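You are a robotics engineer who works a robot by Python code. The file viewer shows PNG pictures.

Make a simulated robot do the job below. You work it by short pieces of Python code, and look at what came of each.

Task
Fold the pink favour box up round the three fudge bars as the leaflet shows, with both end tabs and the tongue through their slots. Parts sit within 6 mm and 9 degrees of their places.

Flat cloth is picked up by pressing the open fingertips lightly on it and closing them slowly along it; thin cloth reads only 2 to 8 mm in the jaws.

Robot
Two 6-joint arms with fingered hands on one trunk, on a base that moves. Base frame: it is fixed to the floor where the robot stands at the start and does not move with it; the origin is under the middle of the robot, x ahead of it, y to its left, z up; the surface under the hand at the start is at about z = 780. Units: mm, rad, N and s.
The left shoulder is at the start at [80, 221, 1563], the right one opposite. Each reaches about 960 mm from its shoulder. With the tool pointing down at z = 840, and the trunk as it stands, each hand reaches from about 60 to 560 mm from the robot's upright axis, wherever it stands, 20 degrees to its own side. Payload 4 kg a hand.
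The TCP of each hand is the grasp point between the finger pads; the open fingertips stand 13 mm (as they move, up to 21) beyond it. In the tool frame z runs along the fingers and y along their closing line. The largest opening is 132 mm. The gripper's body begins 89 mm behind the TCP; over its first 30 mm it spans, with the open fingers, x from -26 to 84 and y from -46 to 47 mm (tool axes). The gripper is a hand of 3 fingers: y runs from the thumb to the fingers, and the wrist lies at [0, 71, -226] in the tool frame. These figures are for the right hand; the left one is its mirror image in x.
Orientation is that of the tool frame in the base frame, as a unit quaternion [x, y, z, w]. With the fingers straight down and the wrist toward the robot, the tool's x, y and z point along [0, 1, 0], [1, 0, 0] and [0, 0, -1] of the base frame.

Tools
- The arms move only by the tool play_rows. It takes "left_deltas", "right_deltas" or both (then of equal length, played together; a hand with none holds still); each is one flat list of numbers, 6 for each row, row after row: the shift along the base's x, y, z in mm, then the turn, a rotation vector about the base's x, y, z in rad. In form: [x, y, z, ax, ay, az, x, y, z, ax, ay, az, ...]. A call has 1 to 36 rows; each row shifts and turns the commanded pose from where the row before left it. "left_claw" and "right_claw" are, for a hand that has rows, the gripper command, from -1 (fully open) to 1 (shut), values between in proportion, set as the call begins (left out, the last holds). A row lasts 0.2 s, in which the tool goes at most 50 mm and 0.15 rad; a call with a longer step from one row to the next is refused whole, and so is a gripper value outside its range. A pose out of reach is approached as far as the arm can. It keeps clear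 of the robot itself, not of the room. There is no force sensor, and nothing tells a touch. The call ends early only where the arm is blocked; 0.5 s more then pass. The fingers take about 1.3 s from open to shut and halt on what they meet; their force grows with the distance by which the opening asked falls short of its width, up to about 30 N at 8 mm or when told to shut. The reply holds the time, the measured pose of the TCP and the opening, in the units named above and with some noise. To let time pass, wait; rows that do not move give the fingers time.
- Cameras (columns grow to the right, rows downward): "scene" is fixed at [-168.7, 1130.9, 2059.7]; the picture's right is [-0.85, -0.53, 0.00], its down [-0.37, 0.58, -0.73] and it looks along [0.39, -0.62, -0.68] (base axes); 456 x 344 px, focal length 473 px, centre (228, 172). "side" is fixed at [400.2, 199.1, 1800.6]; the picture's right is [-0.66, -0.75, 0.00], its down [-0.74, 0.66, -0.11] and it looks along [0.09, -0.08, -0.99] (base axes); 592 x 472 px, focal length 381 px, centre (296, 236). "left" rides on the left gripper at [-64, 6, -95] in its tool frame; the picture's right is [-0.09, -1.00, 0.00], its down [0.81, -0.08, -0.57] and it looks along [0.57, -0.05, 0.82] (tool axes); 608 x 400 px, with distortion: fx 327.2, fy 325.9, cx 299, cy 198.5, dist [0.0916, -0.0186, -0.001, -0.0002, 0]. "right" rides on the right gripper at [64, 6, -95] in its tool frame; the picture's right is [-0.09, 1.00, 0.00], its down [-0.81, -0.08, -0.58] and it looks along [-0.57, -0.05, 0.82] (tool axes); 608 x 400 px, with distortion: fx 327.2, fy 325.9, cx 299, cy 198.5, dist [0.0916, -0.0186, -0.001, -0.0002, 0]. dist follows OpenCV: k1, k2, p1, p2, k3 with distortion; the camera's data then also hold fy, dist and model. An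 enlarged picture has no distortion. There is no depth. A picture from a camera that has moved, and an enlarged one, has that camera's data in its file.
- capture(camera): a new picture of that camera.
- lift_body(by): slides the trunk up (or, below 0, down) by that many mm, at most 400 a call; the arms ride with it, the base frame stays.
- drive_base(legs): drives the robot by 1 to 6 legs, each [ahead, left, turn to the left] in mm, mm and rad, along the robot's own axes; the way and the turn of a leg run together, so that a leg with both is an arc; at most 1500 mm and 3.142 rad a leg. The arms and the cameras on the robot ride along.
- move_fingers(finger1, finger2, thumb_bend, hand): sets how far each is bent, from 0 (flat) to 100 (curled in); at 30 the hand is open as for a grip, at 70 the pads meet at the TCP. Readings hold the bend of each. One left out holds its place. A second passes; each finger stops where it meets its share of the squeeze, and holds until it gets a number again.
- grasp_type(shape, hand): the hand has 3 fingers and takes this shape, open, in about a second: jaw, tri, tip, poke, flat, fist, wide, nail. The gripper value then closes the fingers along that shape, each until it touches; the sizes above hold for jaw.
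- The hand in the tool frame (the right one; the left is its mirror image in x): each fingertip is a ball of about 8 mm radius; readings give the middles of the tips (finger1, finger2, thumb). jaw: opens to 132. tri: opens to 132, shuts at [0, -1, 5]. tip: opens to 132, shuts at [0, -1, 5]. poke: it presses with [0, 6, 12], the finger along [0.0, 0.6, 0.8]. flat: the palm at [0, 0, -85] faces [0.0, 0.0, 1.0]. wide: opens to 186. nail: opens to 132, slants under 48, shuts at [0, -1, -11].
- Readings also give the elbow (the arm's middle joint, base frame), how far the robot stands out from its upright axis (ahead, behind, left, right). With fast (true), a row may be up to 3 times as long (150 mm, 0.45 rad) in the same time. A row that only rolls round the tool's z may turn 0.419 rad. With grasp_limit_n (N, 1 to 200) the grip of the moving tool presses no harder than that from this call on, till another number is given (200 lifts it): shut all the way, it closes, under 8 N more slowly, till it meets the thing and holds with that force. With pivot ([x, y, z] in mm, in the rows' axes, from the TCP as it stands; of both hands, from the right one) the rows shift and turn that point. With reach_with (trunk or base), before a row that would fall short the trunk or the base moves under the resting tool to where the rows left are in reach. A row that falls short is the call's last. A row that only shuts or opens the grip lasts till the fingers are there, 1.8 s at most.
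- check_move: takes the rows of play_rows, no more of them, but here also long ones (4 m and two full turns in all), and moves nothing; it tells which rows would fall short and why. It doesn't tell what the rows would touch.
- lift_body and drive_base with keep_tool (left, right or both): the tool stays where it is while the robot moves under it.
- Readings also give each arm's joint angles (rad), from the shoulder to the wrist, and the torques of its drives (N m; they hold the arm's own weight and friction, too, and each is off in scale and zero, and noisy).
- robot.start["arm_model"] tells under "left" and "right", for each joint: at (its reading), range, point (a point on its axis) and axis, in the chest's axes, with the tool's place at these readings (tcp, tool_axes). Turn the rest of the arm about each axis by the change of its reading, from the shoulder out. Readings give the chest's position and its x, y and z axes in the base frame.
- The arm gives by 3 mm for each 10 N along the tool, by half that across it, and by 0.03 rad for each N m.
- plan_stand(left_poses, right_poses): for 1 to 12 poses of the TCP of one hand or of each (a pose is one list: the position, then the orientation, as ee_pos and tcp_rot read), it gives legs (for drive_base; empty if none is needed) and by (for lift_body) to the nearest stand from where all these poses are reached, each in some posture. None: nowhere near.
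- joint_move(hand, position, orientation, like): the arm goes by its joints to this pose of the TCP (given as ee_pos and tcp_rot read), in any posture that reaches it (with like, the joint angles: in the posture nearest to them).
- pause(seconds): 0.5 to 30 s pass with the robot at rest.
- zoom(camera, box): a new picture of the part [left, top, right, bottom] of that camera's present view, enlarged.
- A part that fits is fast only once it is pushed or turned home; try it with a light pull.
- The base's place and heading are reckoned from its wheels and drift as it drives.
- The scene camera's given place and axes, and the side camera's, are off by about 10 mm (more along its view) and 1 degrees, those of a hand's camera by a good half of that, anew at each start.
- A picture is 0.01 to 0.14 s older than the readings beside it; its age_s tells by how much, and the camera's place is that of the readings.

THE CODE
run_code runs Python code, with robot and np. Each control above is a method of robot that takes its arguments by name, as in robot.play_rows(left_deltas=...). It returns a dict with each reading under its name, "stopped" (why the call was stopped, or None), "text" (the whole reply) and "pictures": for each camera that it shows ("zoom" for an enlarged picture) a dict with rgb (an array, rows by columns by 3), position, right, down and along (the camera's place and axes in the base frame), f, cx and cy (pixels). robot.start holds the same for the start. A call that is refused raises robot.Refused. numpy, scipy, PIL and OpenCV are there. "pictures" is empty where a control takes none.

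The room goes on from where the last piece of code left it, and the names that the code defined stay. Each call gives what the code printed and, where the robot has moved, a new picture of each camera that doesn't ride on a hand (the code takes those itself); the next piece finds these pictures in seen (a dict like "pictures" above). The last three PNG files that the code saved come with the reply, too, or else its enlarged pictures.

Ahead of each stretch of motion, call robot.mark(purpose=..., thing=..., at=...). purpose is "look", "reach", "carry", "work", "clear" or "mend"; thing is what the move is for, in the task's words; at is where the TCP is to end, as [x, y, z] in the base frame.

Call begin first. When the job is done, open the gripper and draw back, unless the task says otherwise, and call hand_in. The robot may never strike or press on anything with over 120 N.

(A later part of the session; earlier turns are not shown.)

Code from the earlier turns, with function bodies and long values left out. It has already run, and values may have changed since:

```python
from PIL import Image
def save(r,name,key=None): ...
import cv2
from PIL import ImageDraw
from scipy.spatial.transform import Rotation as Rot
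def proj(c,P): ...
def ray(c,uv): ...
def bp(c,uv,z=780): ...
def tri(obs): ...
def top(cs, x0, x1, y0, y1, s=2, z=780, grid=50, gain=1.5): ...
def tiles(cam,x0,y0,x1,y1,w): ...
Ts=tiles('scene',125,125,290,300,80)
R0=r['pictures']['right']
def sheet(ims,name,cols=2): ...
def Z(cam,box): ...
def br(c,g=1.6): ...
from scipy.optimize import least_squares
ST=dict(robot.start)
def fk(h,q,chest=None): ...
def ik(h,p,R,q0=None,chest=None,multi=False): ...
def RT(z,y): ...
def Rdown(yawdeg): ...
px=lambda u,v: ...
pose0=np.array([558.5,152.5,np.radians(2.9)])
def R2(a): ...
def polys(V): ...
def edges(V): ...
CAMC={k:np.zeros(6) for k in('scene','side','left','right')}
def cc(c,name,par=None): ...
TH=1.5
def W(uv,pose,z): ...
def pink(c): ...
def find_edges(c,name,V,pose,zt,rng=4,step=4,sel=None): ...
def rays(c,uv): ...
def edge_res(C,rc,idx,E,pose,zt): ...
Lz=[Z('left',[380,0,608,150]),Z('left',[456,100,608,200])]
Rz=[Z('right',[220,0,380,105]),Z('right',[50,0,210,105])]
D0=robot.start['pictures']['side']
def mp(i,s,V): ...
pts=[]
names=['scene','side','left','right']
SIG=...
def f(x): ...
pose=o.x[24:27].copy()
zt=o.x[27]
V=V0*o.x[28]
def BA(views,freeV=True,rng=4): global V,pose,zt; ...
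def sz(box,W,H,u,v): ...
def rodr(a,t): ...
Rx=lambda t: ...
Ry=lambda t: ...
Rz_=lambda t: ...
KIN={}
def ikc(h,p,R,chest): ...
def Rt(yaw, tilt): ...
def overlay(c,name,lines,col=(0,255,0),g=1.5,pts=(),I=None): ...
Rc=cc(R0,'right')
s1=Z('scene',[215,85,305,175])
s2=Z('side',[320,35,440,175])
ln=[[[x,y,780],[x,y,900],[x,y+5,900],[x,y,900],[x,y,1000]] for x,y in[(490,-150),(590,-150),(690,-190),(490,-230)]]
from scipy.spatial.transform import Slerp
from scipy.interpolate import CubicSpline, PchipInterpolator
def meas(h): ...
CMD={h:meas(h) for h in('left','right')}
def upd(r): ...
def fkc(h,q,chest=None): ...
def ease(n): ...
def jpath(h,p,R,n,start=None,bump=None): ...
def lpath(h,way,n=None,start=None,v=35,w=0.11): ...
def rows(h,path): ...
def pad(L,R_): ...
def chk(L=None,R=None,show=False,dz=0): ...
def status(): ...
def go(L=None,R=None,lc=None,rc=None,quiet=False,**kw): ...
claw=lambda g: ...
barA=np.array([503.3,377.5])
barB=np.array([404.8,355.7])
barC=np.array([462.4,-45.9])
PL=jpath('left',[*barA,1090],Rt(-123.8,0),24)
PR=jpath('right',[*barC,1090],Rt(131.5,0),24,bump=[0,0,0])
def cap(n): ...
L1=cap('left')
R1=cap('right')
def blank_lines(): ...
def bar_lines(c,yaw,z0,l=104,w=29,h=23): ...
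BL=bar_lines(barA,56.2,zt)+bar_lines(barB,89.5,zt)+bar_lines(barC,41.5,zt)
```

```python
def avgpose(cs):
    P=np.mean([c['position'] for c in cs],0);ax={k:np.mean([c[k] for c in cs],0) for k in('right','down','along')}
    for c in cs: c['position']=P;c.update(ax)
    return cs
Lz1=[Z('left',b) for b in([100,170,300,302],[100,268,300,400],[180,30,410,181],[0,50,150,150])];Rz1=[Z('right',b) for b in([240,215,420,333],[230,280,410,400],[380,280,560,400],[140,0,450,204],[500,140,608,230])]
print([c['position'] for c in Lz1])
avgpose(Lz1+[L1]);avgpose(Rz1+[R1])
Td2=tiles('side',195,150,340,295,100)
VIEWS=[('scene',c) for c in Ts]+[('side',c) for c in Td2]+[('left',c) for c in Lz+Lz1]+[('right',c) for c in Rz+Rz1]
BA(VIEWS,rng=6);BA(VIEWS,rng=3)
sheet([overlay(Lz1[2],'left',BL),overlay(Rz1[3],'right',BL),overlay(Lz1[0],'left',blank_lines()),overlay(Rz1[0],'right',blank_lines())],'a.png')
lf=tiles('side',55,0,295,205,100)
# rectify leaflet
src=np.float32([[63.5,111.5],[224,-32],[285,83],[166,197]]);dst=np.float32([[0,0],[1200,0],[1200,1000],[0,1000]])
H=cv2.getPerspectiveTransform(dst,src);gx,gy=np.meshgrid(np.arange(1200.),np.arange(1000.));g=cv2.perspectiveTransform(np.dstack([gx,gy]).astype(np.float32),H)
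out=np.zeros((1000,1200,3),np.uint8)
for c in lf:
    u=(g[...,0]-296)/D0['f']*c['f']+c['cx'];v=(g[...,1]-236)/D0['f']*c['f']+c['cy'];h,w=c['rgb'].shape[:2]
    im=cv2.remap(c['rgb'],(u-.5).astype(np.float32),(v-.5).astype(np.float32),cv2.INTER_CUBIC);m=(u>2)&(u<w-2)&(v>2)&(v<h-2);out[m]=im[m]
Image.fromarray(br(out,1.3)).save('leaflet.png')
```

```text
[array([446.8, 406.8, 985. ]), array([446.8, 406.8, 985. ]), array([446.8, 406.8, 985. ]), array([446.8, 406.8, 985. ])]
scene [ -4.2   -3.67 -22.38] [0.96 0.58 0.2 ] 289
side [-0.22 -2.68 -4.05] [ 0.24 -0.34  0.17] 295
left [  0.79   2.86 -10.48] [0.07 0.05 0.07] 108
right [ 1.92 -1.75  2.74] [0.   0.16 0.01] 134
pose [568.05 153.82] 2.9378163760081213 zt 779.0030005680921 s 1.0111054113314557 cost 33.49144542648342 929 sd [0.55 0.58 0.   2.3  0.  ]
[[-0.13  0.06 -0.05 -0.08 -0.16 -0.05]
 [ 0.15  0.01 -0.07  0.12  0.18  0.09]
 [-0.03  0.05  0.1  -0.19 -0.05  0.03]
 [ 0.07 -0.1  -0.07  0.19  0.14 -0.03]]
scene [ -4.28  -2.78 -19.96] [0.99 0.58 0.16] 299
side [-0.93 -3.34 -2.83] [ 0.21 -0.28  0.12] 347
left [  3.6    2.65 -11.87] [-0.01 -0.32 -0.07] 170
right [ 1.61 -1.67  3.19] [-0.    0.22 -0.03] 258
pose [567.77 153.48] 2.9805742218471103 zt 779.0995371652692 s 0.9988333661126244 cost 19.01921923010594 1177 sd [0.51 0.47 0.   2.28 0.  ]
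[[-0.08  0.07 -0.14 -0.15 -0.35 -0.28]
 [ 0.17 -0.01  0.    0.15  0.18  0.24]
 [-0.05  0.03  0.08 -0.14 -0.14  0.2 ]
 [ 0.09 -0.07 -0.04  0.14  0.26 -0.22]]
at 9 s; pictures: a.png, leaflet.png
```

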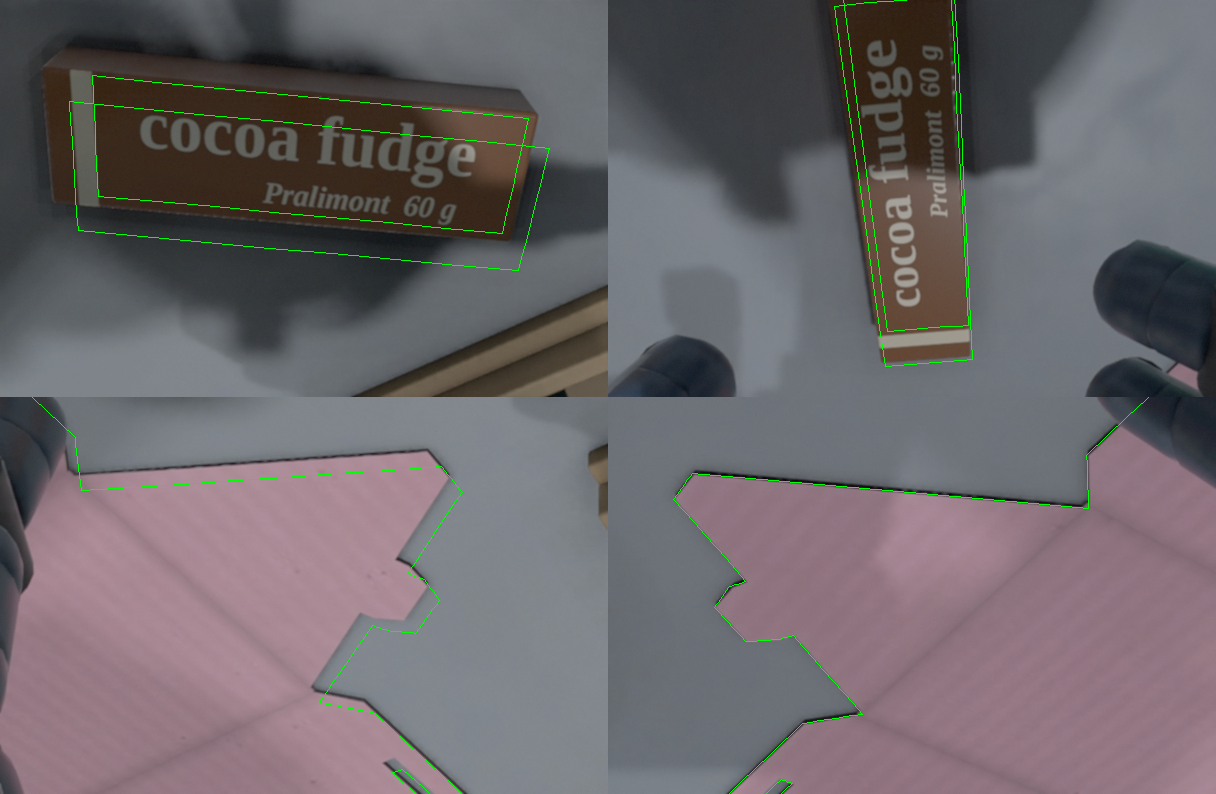

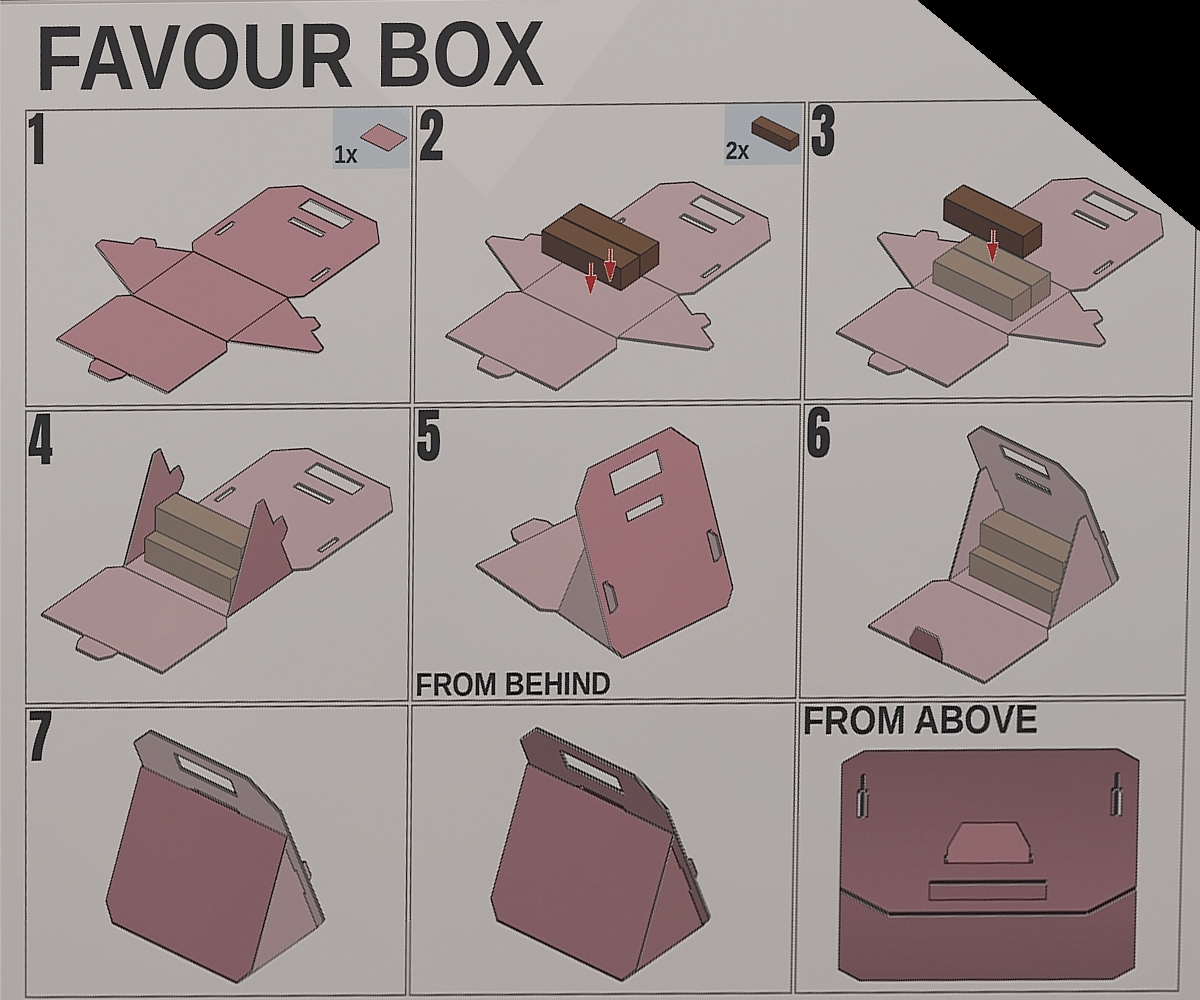

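```python
pts2=pts+[('left',Lz1[0],i,'l',uv) for i,uv in[(11,(429,54)),(10,(448.5,81)),(3,(314,290)),(12,(78,77))]]+[('right',Rz1[0],i,'r',uv) for i,uv in[(11,(694-608,473-397)),(10,(674-608,498-397)),(3,(862-608,713-397)),(12,(1088-608,508-397))]]
def f(x):
    cam={n:x[6*k:6*k+6] for k,n in enumerate(names)};pose=x[24:27];zt=x[27];s=x[28]
    r=[cam[n]/SIG[n] for n in names]+[[(zt-780)/3,(s-1)/.02]]
    for n,c,i,sd,uv in pts2: r.append((bp(cc(c,n,cam[n]),uv,zt+TH)-W(mp(i,sd,V)*s,pose,zt+TH))[:2]/0.7)
    return np.concatenate(r)
o=least_squares(f,np.r_[np.zeros(24),pose0,780,1],x_scale=np.r_[sum([SIG[n] for n in names],[]),1,1,.01,1,.01])
print(o.x[24:],o.cost,o.fun[26:].reshape(-1,2)[10:].T)
for k,n in enumerate(names): CAMC[n]=o.x[6*k:6*k+6].copy();print(n,CAMC[n][:3],np.degrees(CAMC[n][3:]))
pose=o.x[24:27].copy();zt=o.x[27];V=V*o.x[28]
BA(VIEWS,rng=3)
sheet([overlay(Lz1[2],'left',BL),overlay(Lz[0],'left',blank_lines()),overlay(Lz1[0],'left',blank_lines()),overlay(Lz1[1],'left',blank_lines())],'a.png')
```

```text
[566.5  153.6    0.06 777.74   1.  ] 17.926321637677862 [[-0.15  1.31  1.12 -2.28  0.26  0.05 -0.08 -0.17 -0.44 -0.28  0.31  0.26  0.03  0.21 -0.11 -0.08]
 [-0.36  0.32  0.86 -0.65 -0.91  0.4  -0.29  0.72 -0.64 -1.14  0.54  1.25  0.38 -0.21 -0.05 -0.23]]
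scene [  4.84  -2.1  -18.68] [ 0.98  0.31 -0.01]
side [ 0.28 -1.74 -1.49] [ 0.25 -0.3  -0.16]
left [  7.28   3.69 -13.74] [-0.2  -0.57 -0.4 ]
right [ 0.72 -2.67  3.36] [-0.01  0.46 -0.38]
scene [  2.07  -1.48 -18.43] [ 1.    0.4  -0.06] 294
side [-0.94 -3.3  -1.65] [ 0.17 -0.23 -0.18] 344
left [  5.14   4.28 -10.65] [-0.   -0.11 -0.3 ] 258
right [ 0.91 -2.5   4.  ] [-0.01  0.39 -0.28] 268
pose [566.53 153.65] 3.2850424117093273 zt 778.0939163635292 s 0.9996586029518477 cost 19.611791458008614 1267 sd [0.49 0.47 0.   2.26 0.  ]
[[ 0.01  0.3  -0.27 -0.29 -0.08 -0.15]
 [ 0.12 -0.19  0.15  0.28  0.02 -0.01]
 [ 0.08 -0.02  0.04 -0.08  0.13  0.17]
 [-0.06 -0.05  0.    0.07  0.09 -0.32]]
at 9 s; pictures: a.png
```

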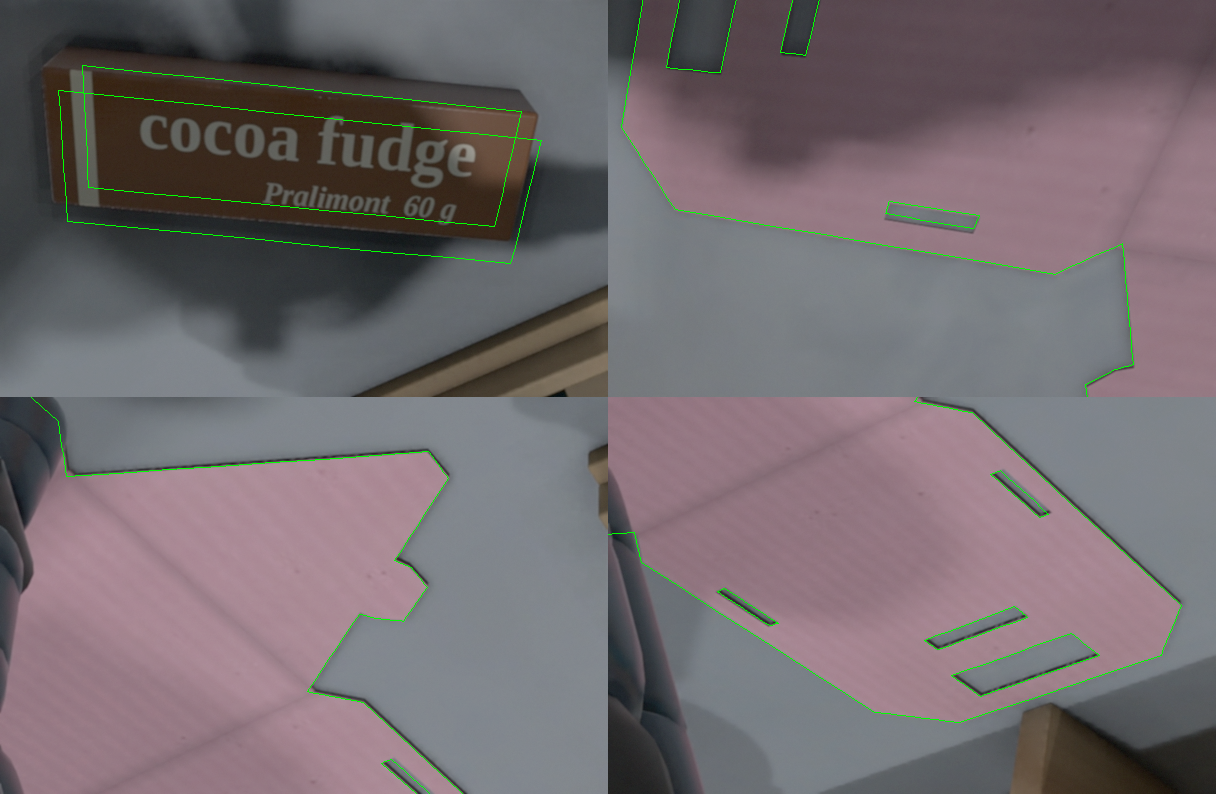

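```python
def tips(h,st=None):
    st=st or ST;p=np.array(st[h+'_ee_pos']);R=Rot.from_quat(st[h+'_tcp_rot']).as_matrix()
    return np.array(st[h+'_fingertips'])@R.T+p
a=[Z('left',[20,80,170,230]),Z('left',[420,140,540,240]),Z('right',[120,150,240,250]),Z('right',[360,110,500,240])]
sheet([overlay(c,n,[],pts=[(p,8) for p in tips(n)],g=2) for c,n in zip(a,['left','left','right','right'])],'a.png')
print(ST['left_fingertips'],ST['right_fingertips'])
C=cc(Lz1[2],'left')
for z in(801,802,803):
    q=np.array([bp(C,uv,z) for uv in[(44,67),(537,115),(510,240),(53,202)]]);print(z,q.mean(0),np.linalg.norm(q-np.roll(q,1,0),axis=1),np.degrees(np.arctan2(*(q[1]+q[2]-q[0]-q[3])[[1,0]])))
print([bp(C,uv,zt) for uv in[(66,47),(521,91)]],q)
C=cc(Rz1[3],'right');q=np.array([bp(C,uv,802) for uv in[(882-608,362),(971-608,357),(832-608,0),(954-608,0)]]);print(q)
```

```text
[[-12.0, 74.3, 5.3], [12.3, 73.6, 5.3], [0.5, -74.5, 4.4]] [[11.6, 39.3, 4.2], [-11.7, 40.4, 5.0], [-0.1, -40.7, 4.0]]
801 [498.18 377.9  801.  ] [ 29.29 105.35  28.56 106.31] 56.79999449072472
802 [497.92 378.08 802.  ] [ 29.14 104.81  28.41 105.77] 56.79999449072468
803 [497.65 378.25 803.  ] [ 28.99 104.27  28.26 105.23] 56.799994490724664
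[array([457.24, 340.83, 778.09]), array([516.06, 430.39, 778.09])] [[457.   342.6  803.  ]
 [514.4  429.66 803.  ]
 [538.26 414.5  803.  ]
 [480.95 326.25 803.  ]]
[[509.78 -24.69 802.  ]
 [490.78  -2.45 802.  ]
 [432.51 -93.09 802.  ]
 [415.08 -69.76 802.  ]]
at 9 s; pictures: a.png
```

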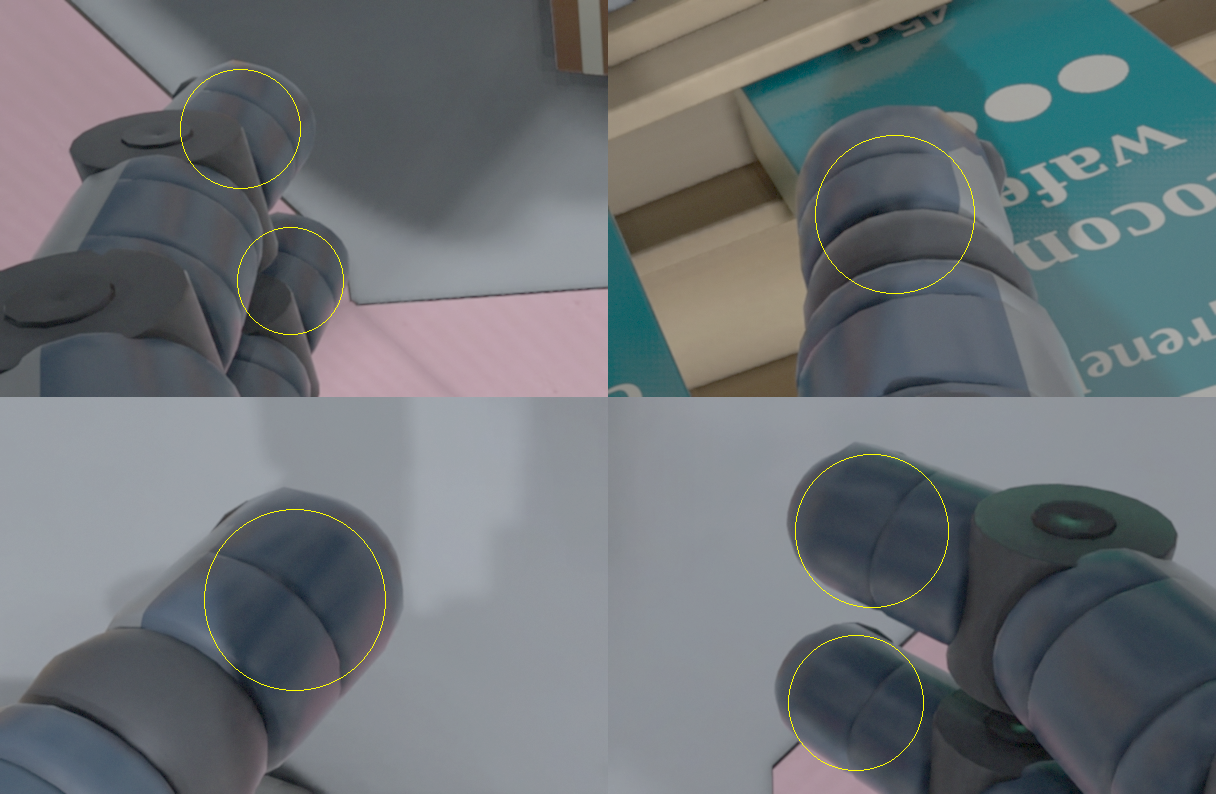

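```python
for h in CMD: CMD[h]=(meas(h)[0],CMD[h][1])
V[22:26]=[[115.1,-60.3],[115.1,-65.8],[88.7,-65.8],[88.7,-60.3]]
barA=np.array([497.9,378.1]);barC=np.array([461.0,-48.1])
PL=lpath('left',[([*barA,850],Rt(-123.2,0)),([*barA,797.5],Rt(-123.2,0))],n=7);PR=lpath('right',[([*barC,797.5],Rt(131.3,0))],n=7)
robot.mark(purpose='reach',thing='fudge bars',at=[461,-48,797])
go(PL,PR)
L2=cap('left');R2_=cap('right')
BL=bar_lines(barA,56.8,zt,105,29,24)+bar_lines(barC,41.3,zt,105,29,24)
sheet([overlay(L2,'left',BL,pts=[(p,8) for p in tips('left')]),overlay(R2_,'right',BL,pts=[(p,8) for p in tips('right')])],'a.png')
```

```text
left [498.9 379.6 795.6] err [ 1.   1.5 -1.9] [-0.18 -0.19 -0.04] gap 131.7 q [ 0.26  0.02  0.    1.75 -0.47 -1.25 -2.38]
right [460.2 -50.1 796. ] err [-0.8 -2.  -1.5] [-0.04  0.11  0.17] gap 63.1 q [-0.59  0.06  0.    1.72 -0.69 -1.64 -1.8 ]
t 10.9 chest [1.6, 1.8, 1364.4] stopped None
at 11 s; pictures: scene, side, a.png
```

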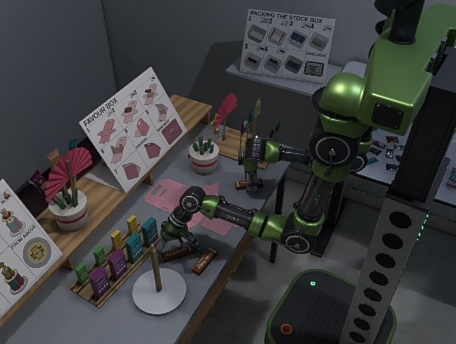

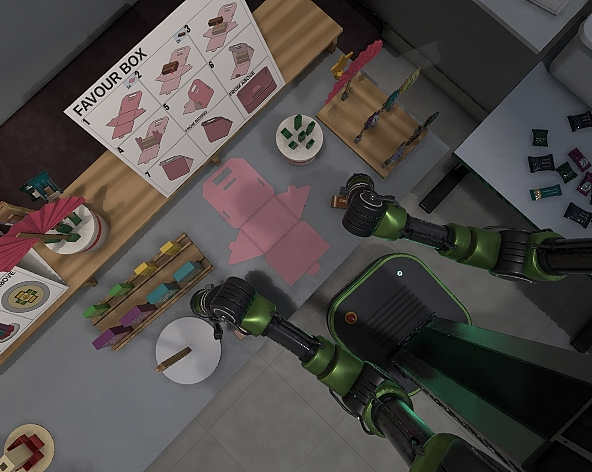

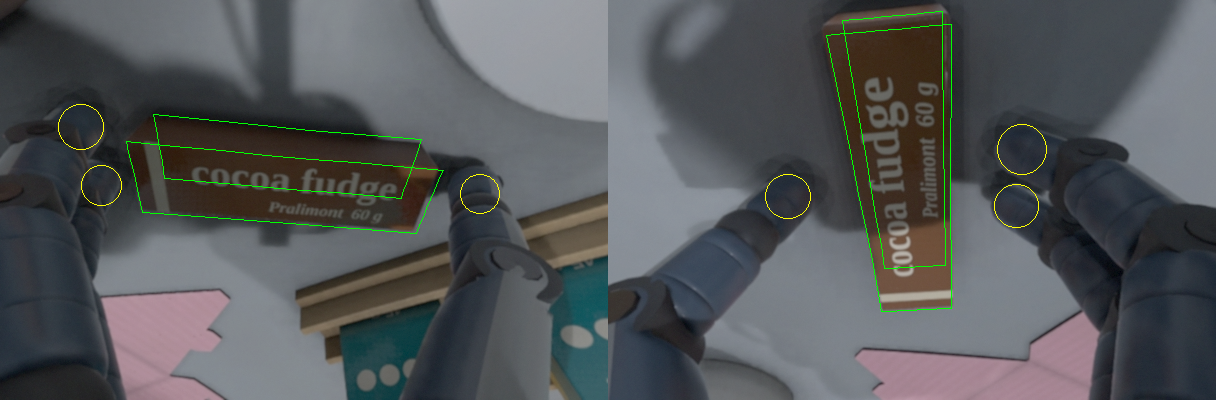

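```python
Lz2=[Z('left',[90,280,272,400])];Rz2=[Z('right',[235,290,402,400]),Z('right',[340,290,507,400])]
VIEWS+=[('left',c) for c in Lz2]+[('right',c) for c in Rz2]
go(lc=1,rc=1,grasp_limit_n=10)
print(ST['left_fingertips'],ST['right_fingertips'])
L3=Z('left',[40,60,520,376]);R3=Z('right',[60,0,560,330])
sheet([overlay(L3,'left',BL,pts=[(p,8) for p in tips('left')],g=2),overlay(R3,'right',BL,pts=[(p,8) for p in tips('right')],g=2)],'a.png')
```

```text
left [498.7 379.2 795.2] err [ 0.8  1.1 -2.3] [-0.18 -0.19 -0.04] gap 103.9 q [ 0.26  0.02  0.    1.75 -0.47 -1.25 -2.38]
right [461.  -50.6 795.9] err [ 0.  -2.5 -1.6] [-0.23  0.28 -0.19] gap 27.1 q [-0.59  0.06  0.    1.71 -0.69 -1.65 -1.8 ]
t 13.1 chest [1.7, 1.8, 1364.4] stopped None
[[-11.5, 60.1, 5.4], [11.6, 59.9, 4.7], [0.5, -59.4, 3.8]] [[12.4, 20.9, 4.9], [-11.5, 20.8, 4.6], [-0.3, -21.4, 3.7]]
at 13 s; pictures: scene, side, a.png
```

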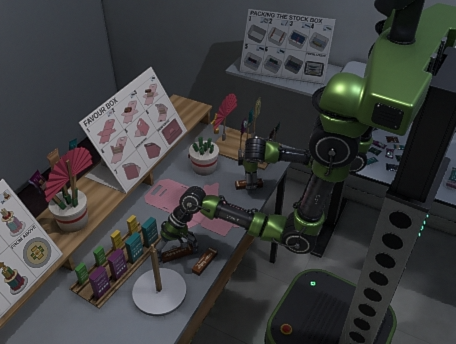

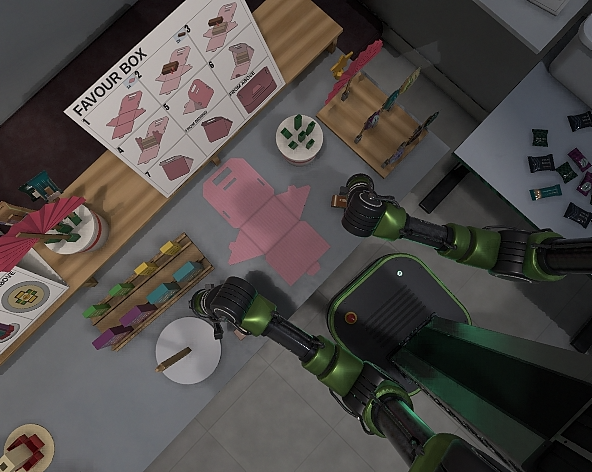

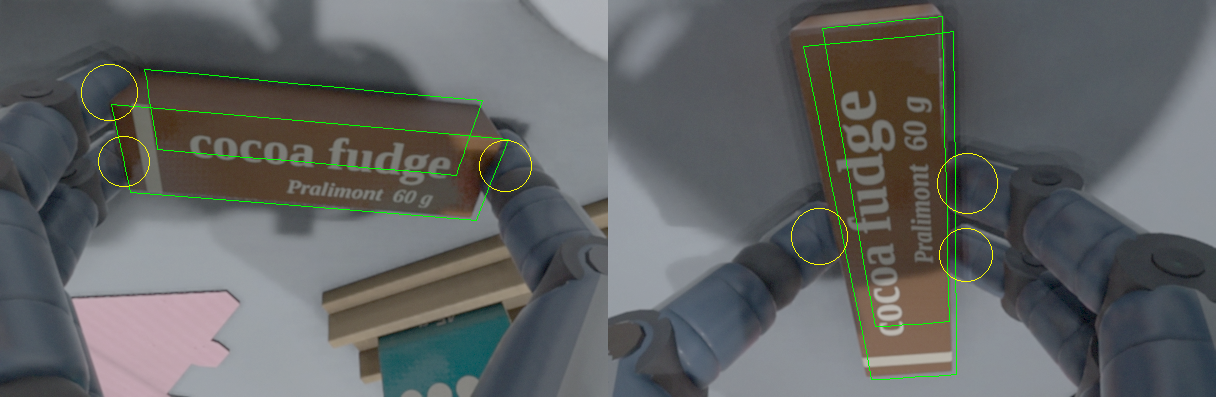

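```python
def B(u,v,z=0): return np.r_[W([u,v],pose,zt+z)]
yw=np.degrees(pose[2])
tC=B(14.8,0,0);tC[2]=797.5+1.5
PR=lpath('right',[([464,-44,830],Rt(133,0)),([530,70,845],Rt(162,0)),([*tC[:2],818],Rt(180+yw,0))],n=13)
chk(R=PR)
robot.mark(purpose='carry',thing='fudge bar',at=[float(x) for x in tC])
go(R=PR)
R4=cap('right');Rz4=[Z('right',b) for b in([0,0,304,200],[304,0,608,200],[150,200,454,400],[304,200,608,400])]
VIEWS+=[('right',c) for c in Rz4]
p,_=meas('right')
sheet([overlay(c,'right',blank_lines()+bar_lines(tC,90+yw,p[2]-18,105,29,24)) for c in [R4]+Rz4[:3]],'a.png')
```

```text
right 13 max step 31.6 0.1 D 655
  qmin [-0.71  0.07  0.    1.07 -0.69 -1.69 -2.39] qmax [-0.59  0.55  0.    1.78 -0.46 -1.08 -1.83]
every row is in reach
right fingertips at the last pose, as now bent (base frame): [[561.0, 141.0, 812.0], [560.0, 165.0, 812.0], [603.0, 156.0, 814.0]]
left [498.7 379.4 795.1] err [ 0.8  1.3 -2.4] [-0.29 -0.15 -0.04] gap 103.5 q [ 0.26  0.02  0.    1.76 -0.47 -1.25 -2.38]
right [579.  154.9 817.1] err [-2.31  0.41 -0.9 ] [ 0.07  0.25 -0.21] gap 27.1 q [-0.72  0.53  0.    1.11 -0.46 -1.1  -2.38]
t 16.3 chest [3.5, 1.6, 1362.6] stopped None
at 16 s; pictures: scene, side, a.png
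```

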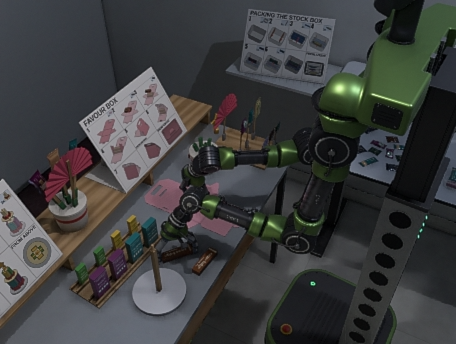

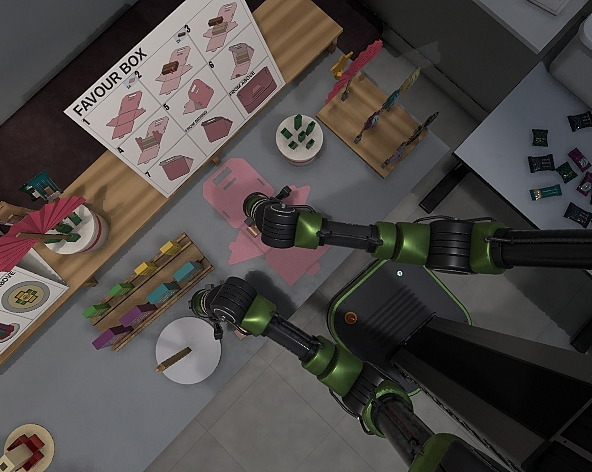

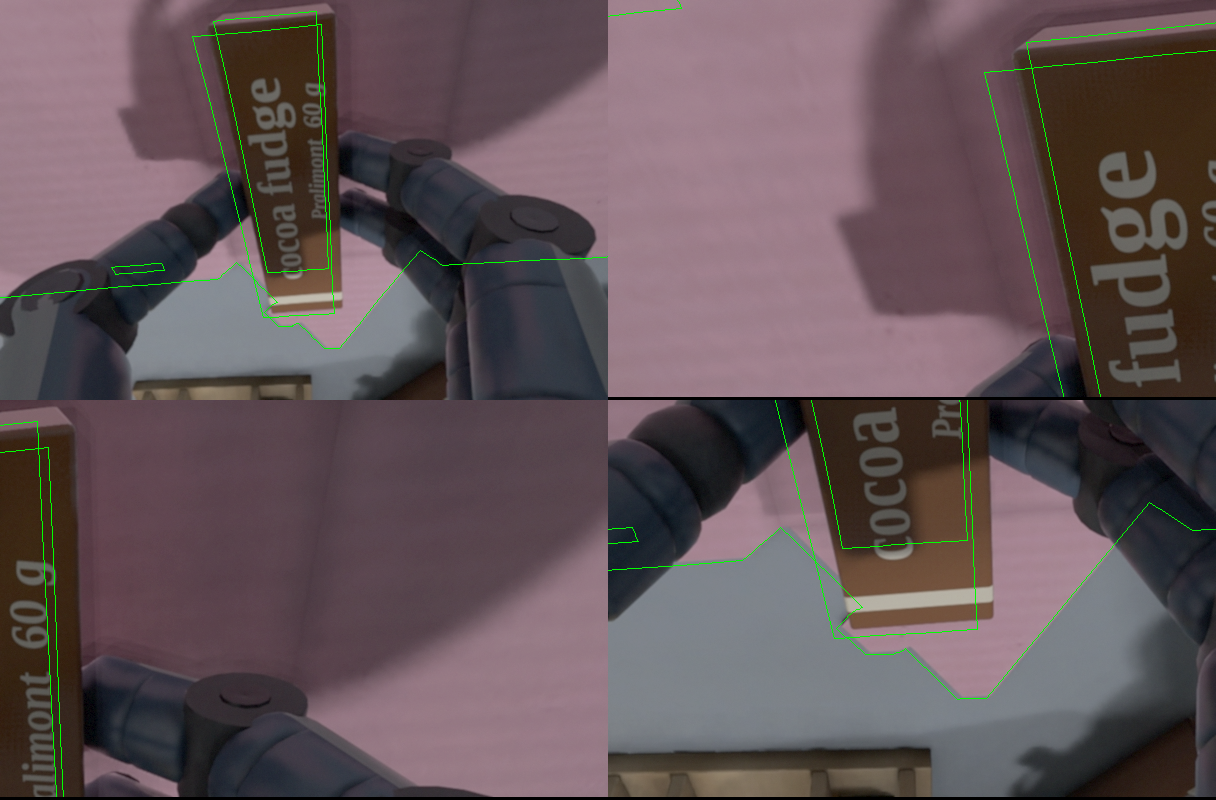

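```python
p,R=CMD['right']
robot.mark(purpose='carry',thing='fudge bar',at=[582,157,797])
go(R=lpath('right',[(p+[2.6,2.0,-12],R),(p+[2.6,2.0,-20],R)],n=4))
robot.mark(purpose='clear',thing='fudge bar',at=[450,-30,870])
go(rc=claw(50))
p,R=CMD['right']
PR=lpath('right',[(p+[-2,-3,40],R),([520,60,870],Rt(150,10)),([450,-30,870],Rt(110,20))],n=13)
chk(R=PR);go(R=PR)
R5=cap('right')
sheet([overlay(R5,'right',blank_lines()+bar_lines(tC,90+yw,zt+TH,105,29,24)),overlay(Z('side',[230,170,330,250]),'side',blank_lines()+bar_lines(tC,90+yw,zt+TH,105,29,24))],'a.png')
```

```text
left [498.6 379.3 795.2] err [ 0.7  1.2 -2.3] [-0.18 -0.19 -0.04] gap 103.5 q [ 0.26  0.02  0.    1.76 -0.47 -1.25 -2.38]
right [582.1 156.  797.1] err [-1.81 -0.49 -0.9 ] [ 0.07  0.25 -0.12] gap 27.1 q [-0.71  0.55  0.    1.02 -0.47 -1.03 -2.35]
t 17.6 chest [3.2, 1.4, 1362.6] stopped None
left [498.7 379.4 795.1] err [ 0.8  1.3 -2.4] [-0.18 -0.19 -0.04] gap 103.5 q [ 0.26  0.02  0.    1.76 -0.47 -1.25 -2.38]
right [583.  156.4 795.9] err [-0.91 -0.09 -2.1 ] [ 0.07  0.25 -0.12] gap 49.6 q [-0.71  0.55  0.    1.02 -0.47 -1.03 -2.35]
t 19.7 chest [3.3, 1.6, 1362.6] stopped None
right 13 max step 32.9 0.147 D 654
  qmin [-0.71  0.14  0.    1.08 -0.47 -2.01 -2.41] qmax [-0.45  0.55  0.    1.86 -0.39 -1.08 -1.64]
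every row is in reach
right fingertips at the last pose, as now bent (base frame): [[427.0, -4.0, 875.0], [450.0, 4.0, 874.0], [460.0, -59.0, 853.0]]
left [498.7 379.1 795.1] err [ 0.8  1.  -2.4] [-0.18 -0.19 -0.04] gap 103.5 q [ 0.26  0.02  0.    1.75 -0.47 -1.25 -2.38]
right [450.6 -30.3 868.6] err [ 0.6 -0.3 -1.4] [ 0.1   0.04 -0.23] gap 49.4 q [-0.45  0.13  0.    1.87 -0.38 -2.01 -1.63]
t 22.9 chest [2.5, 0.9, 1364.7] stopped None
at 23 s; pictures: scene, side, a.png
```

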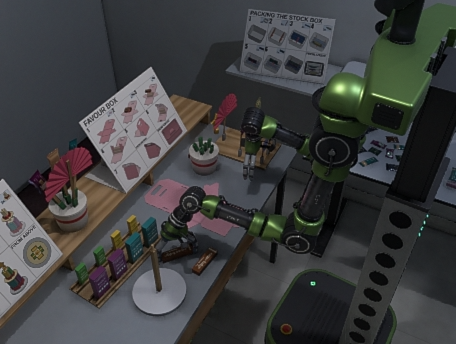

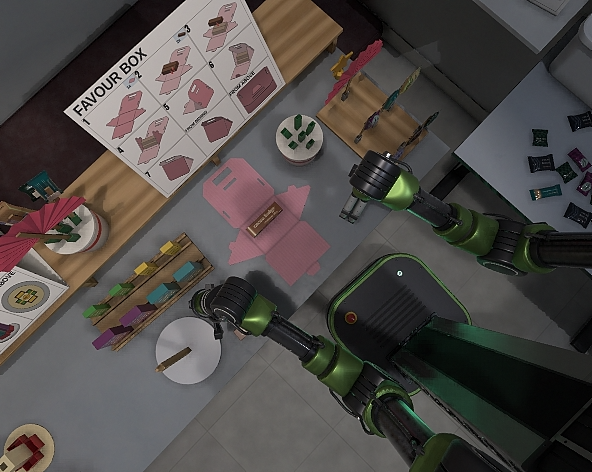

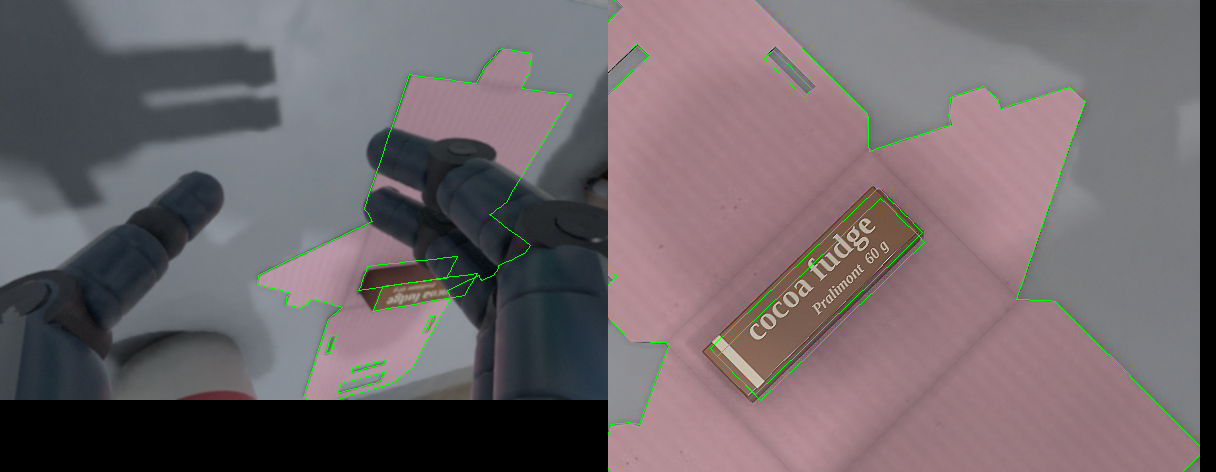

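```python
Rz5=[Z('right',b) for b in([340,30,590,195],[230,200,420,325],[280,290,460,400])];VIEWS+=[('right',c) for c in Rz5]
tA=B(-17,0,0);tA[2]=797.5+1.5
PL=lpath('left',[([498,372,826],Rt(-123,0)),([520,260,835],Rt(-103,0)),([*tA[:2],815],Rt(-90+yw,0))],n=12)
chk(L=PL)
robot.mark(purpose='carry',thing='fudge bar',at=[float(x) for x in tA])
go(L=PL)
L4=cap('left');Lz4=[Z('left',b) for b in([40,60,520,376],[0,200,304,400],[304,200,608,400])]
p,_=meas('left')
sheet([overlay(c,'left',blank_lines()+bar_lines(B(-14.5,0),90+yw,p[2]-17,105,29,24)+bar_lines(tC,90+yw,zt+TH,105,29,24)) for c in [L4]+Lz4[:3]],'a.png')
```

```text
left 12 max step 33.9 0.086 D 592
  qmin [-0.28  0.04  0.    1.42 -0.72 -1.92 -2.4 ] qmax [ 0.25  0.32  0.    1.81 -0.47 -1.29 -1.42]
every row is in reach
left fingertips at the last pose, as now bent (base frame): [[540.0, 93.0, 809.0], [564.0, 94.0, 809.0], [545.0, 213.0, 810.0]]
left [548.3 154.7 813. ] err [-1.26  2.03 -2.  ] [0.11 0.12 0.27] gap 103.5 q [-0.28  0.3   0.    1.45 -0.7  -1.93 -1.42]
right [450.9 -30.5 869. ] err [ 0.9 -0.5 -1. ] [-0.12 -0.02 -0.11] gap 49.4 q [-0.45  0.13  0.    1.87 -0.39 -2.01 -1.63]
t 26.7 chest [2.2, 0.2, 1364.0] stopped None
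at 27 s; pictures: scene, side, a.png
```

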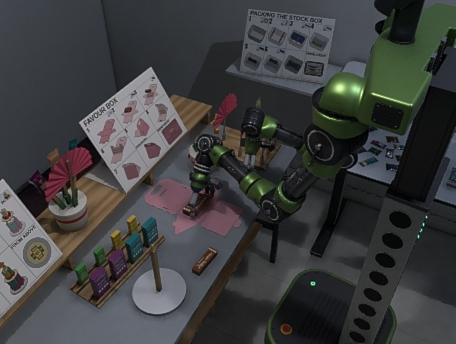

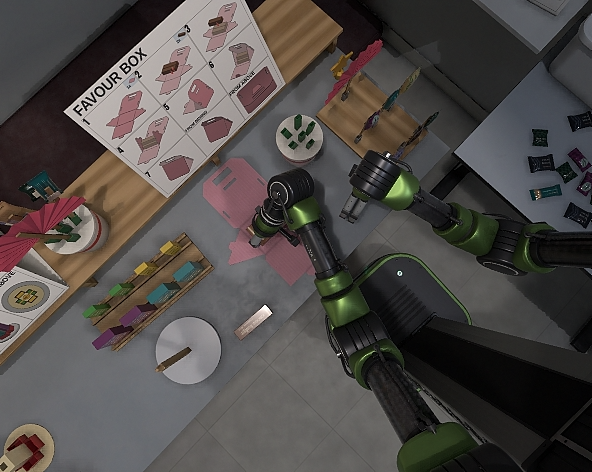

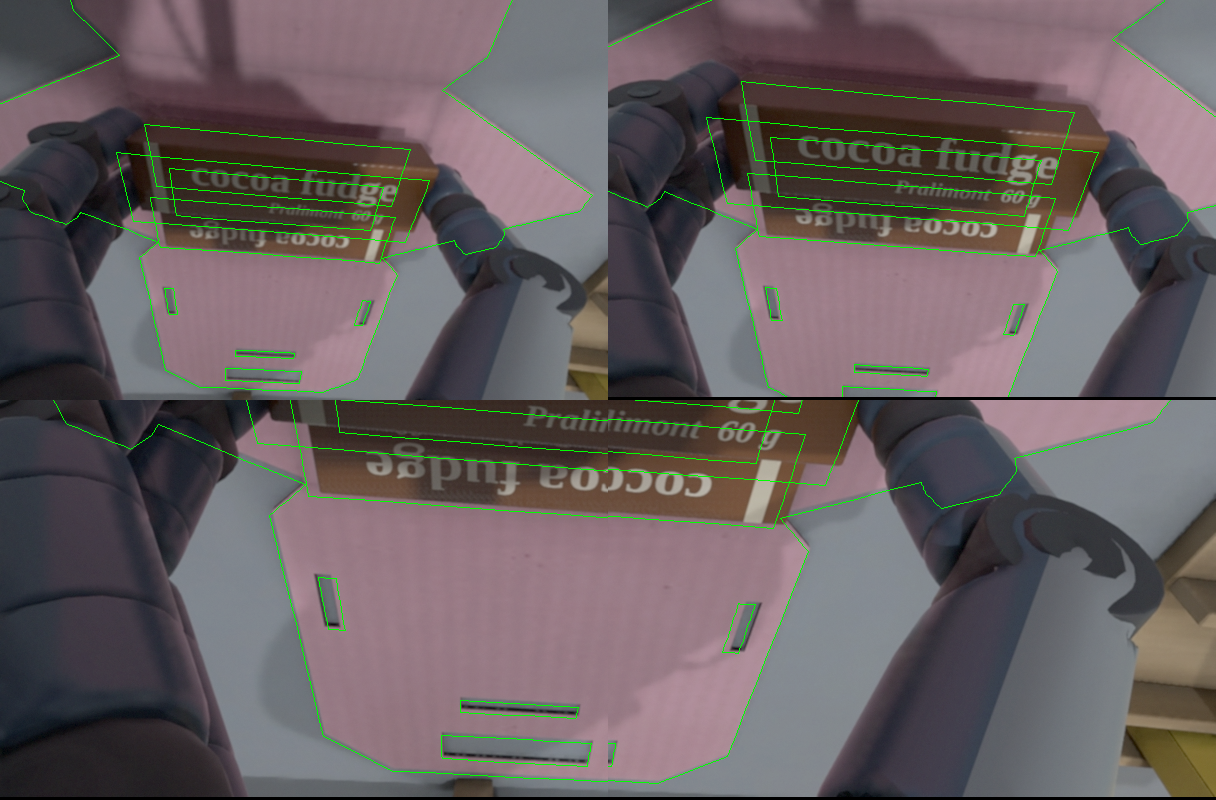

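```python
VIEWS+=[('left',c) for c in Lz4]
p,R=CMD['left']
robot.mark(purpose='carry',thing='fudge bar',at=[552,152,797])
go(L=lpath('left',[(p+[2.0,-2.6,-8],R),(p+[3.4,-2.6,-16.6],R)],n=4))
robot.mark(purpose='reach',thing='third fudge bar',at=[402,356,850])
go(lc=-1)
L5=Z('left',[40,60,520,376])
p,R=CMD['left']
PL=lpath('left',[(p+[-1,2,42],R),([480,260,855],Rt(-89,0)),([402,356,845],Rt(-90,0))],n=12)
chk(L=PL);go(L=PL)
L6=cap('left');Lz6=Z('left',[150,20,450,217])
BL=bar_lines(B(-14.5,0),90+yw,zt+TH,105,29,24)+bar_lines(B(14.8,0),90+yw,zt+TH,105,29,24)+bar_lines([402,356],90,zt,105,29,24)
sheet([overlay(L5,'left',BL),overlay(L6,'left',blank_lines()+BL),overlay(Lz6,'left',BL),overlay(Z('side',[230,180,330,260]),'side',blank_lines()+BL)],'a.png')
```

```text
left [552.6 151.2 797.4] err [-0.36  1.13 -1.  ] [0.11 0.12 0.27] gap 103.4 q [-0.29  0.31  0.    1.39 -0.69 -1.89 -1.38]
right [450.8 -30.5 869.1] err [ 0.8 -0.5 -0.9] [-0.12 -0.02 -0.11] gap 49.4 q [-0.45  0.13  0.    1.87 -0.39 -2.01 -1.63]
t 27.8 chest [2.1, 0.1, 1364.0] stopped None
left [552.8 151.1 797. ] err [-0.16  1.03 -1.4 ] [0.11 0.12 0.27] gap 131.3 q [-0.29  0.31  0.    1.39 -0.69 -1.89 -1.38]
right [450.9 -30.5 869.1] err [ 0.9 -0.5 -0.9] [-0.12 -0.02 -0.11] gap 49.4 q [-0.45  0.13  0.    1.87 -0.39 -2.01 -1.63]
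t 28.9 chest [2.2, 0.1, 1364.0] stopped None
left 12 max step 41.7 0.01 D 596
  qmin [-0.28 -0.11  0.    1.41 -0.75 -1.97 -1.95] qmax [ 0.2   0.33  0.    2.03 -0.69 -1.72 -1.41]
every row is in reach
left fingertips at the last pose, as now bent (base frame): [[389.0, 283.0, 839.0], [413.0, 283.0, 839.0], [401.0, 432.0, 840.0]]
left [400.  356.8 842.1] err [-2.   0.8 -2.9] [ 0.11 -0.11  0.23] gap 131.3 q [ 0.2  -0.12  0.    2.05 -0.69 -1.72 -1.94]
right [450.9 -30.1 869.1] err [ 0.9 -0.1 -0.9] [-0.12 -0.02 -0.11] gap 49.4 q [-0.45  0.13  0.    1.87 -0.39 -2.01 -1.63]
t 32.4 chest [2.5, 0.5, 1364.1] stopped None
at 32 s; pictures: scene, side, a.png
```

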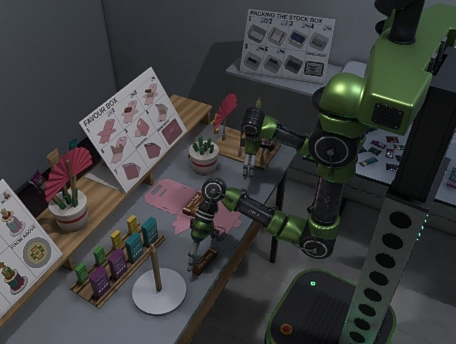

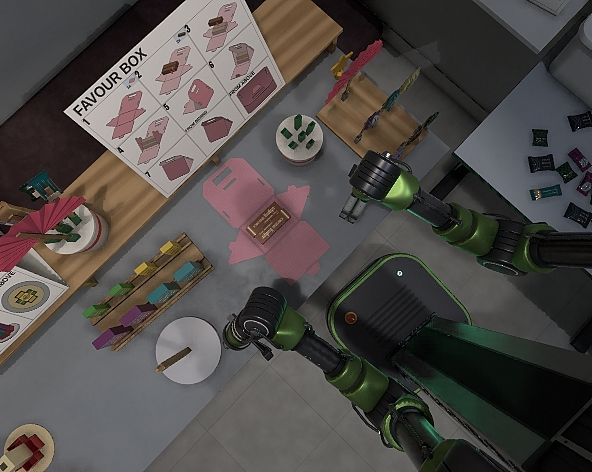

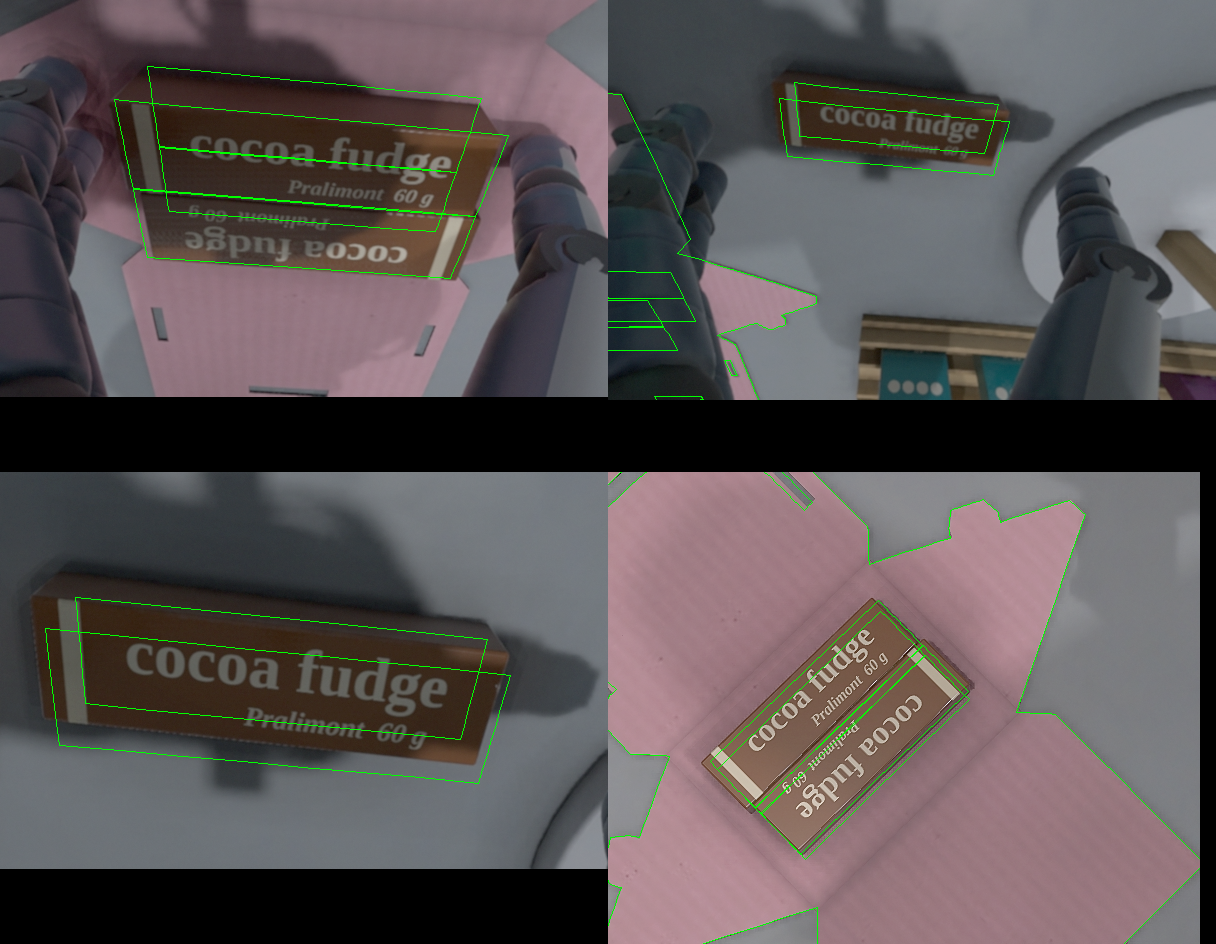

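```python
VIEWS+=[('left',Z('left',[60,230,240,348]))]
C=cc(Lz6,'left');q=np.array([bp(C,uv,zt+24) for uv in[(32,596-472),(509,654-472),(476,765-472),(45,716-472)]])
barB=q.mean(0)[:2];yB=np.degrees(np.arctan2(*(q[1]+q[2]-q[0]-q[3])[[1,0]]));print(q,barB,yB)
err=meas('left')[0]-CMD['left'][0]
robot.mark(purpose='reach',thing='third fudge bar',at=[float(barB[0]),float(barB[1]),797])
go(L=lpath('left',[(np.r_[barB-0.6*err[:2],797.7],Rt(yB-180,0))],n=5))
go(lc=1)
sheet([overlay(Z('left',[40,60,520,376]),'left',bar_lines(barB,yB,zt,105,29,24),pts=[(p,8) for p in tips('left')])],'a.png',1)
```

```text
[[380.47 301.37 802.09]
 [382.52 406.59 802.09]
 [411.26 406.34 802.09]
 [408.77 300.83 802.09]] [395.75 353.78] 88.76611502986881
left [395.8 353.7 797.5] err [-1.15  0.4  -0.2 ] [ 0.34 -0.   -0.03] gap 131.3 q [ 0.19 -0.16  0.    1.95 -0.68 -1.6  -1.87]
right [450.9 -30.2 869.1] err [ 0.9 -0.2 -0.9] [-0.12 -0.02 -0.11] gap 49.4 q [-0.45  0.13  0.    1.87 -0.39 -2.01 -1.63]
t 33.8 chest [2.4, 0.5, 1364.1] stopped None
left [395.6 353.8 797.4] err [-1.35  0.5  -0.3 ] [ 0.23 -0.   -0.03] gap 105.2 q [ 0.19 -0.17  0.    1.95 -0.68 -1.6  -1.87]
right [450.9 -30.1 869.1] err [ 0.9 -0.1 -0.9] [-0.12 -0.02 -0.11] gap 49.4 q [-0.45  0.13  0.    1.87 -0.39 -2.01 -1.63]
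t 35.5 chest [2.5, 0.5, 1364.1] stopped None
at 35 s; pictures: scene, side, a.png
```

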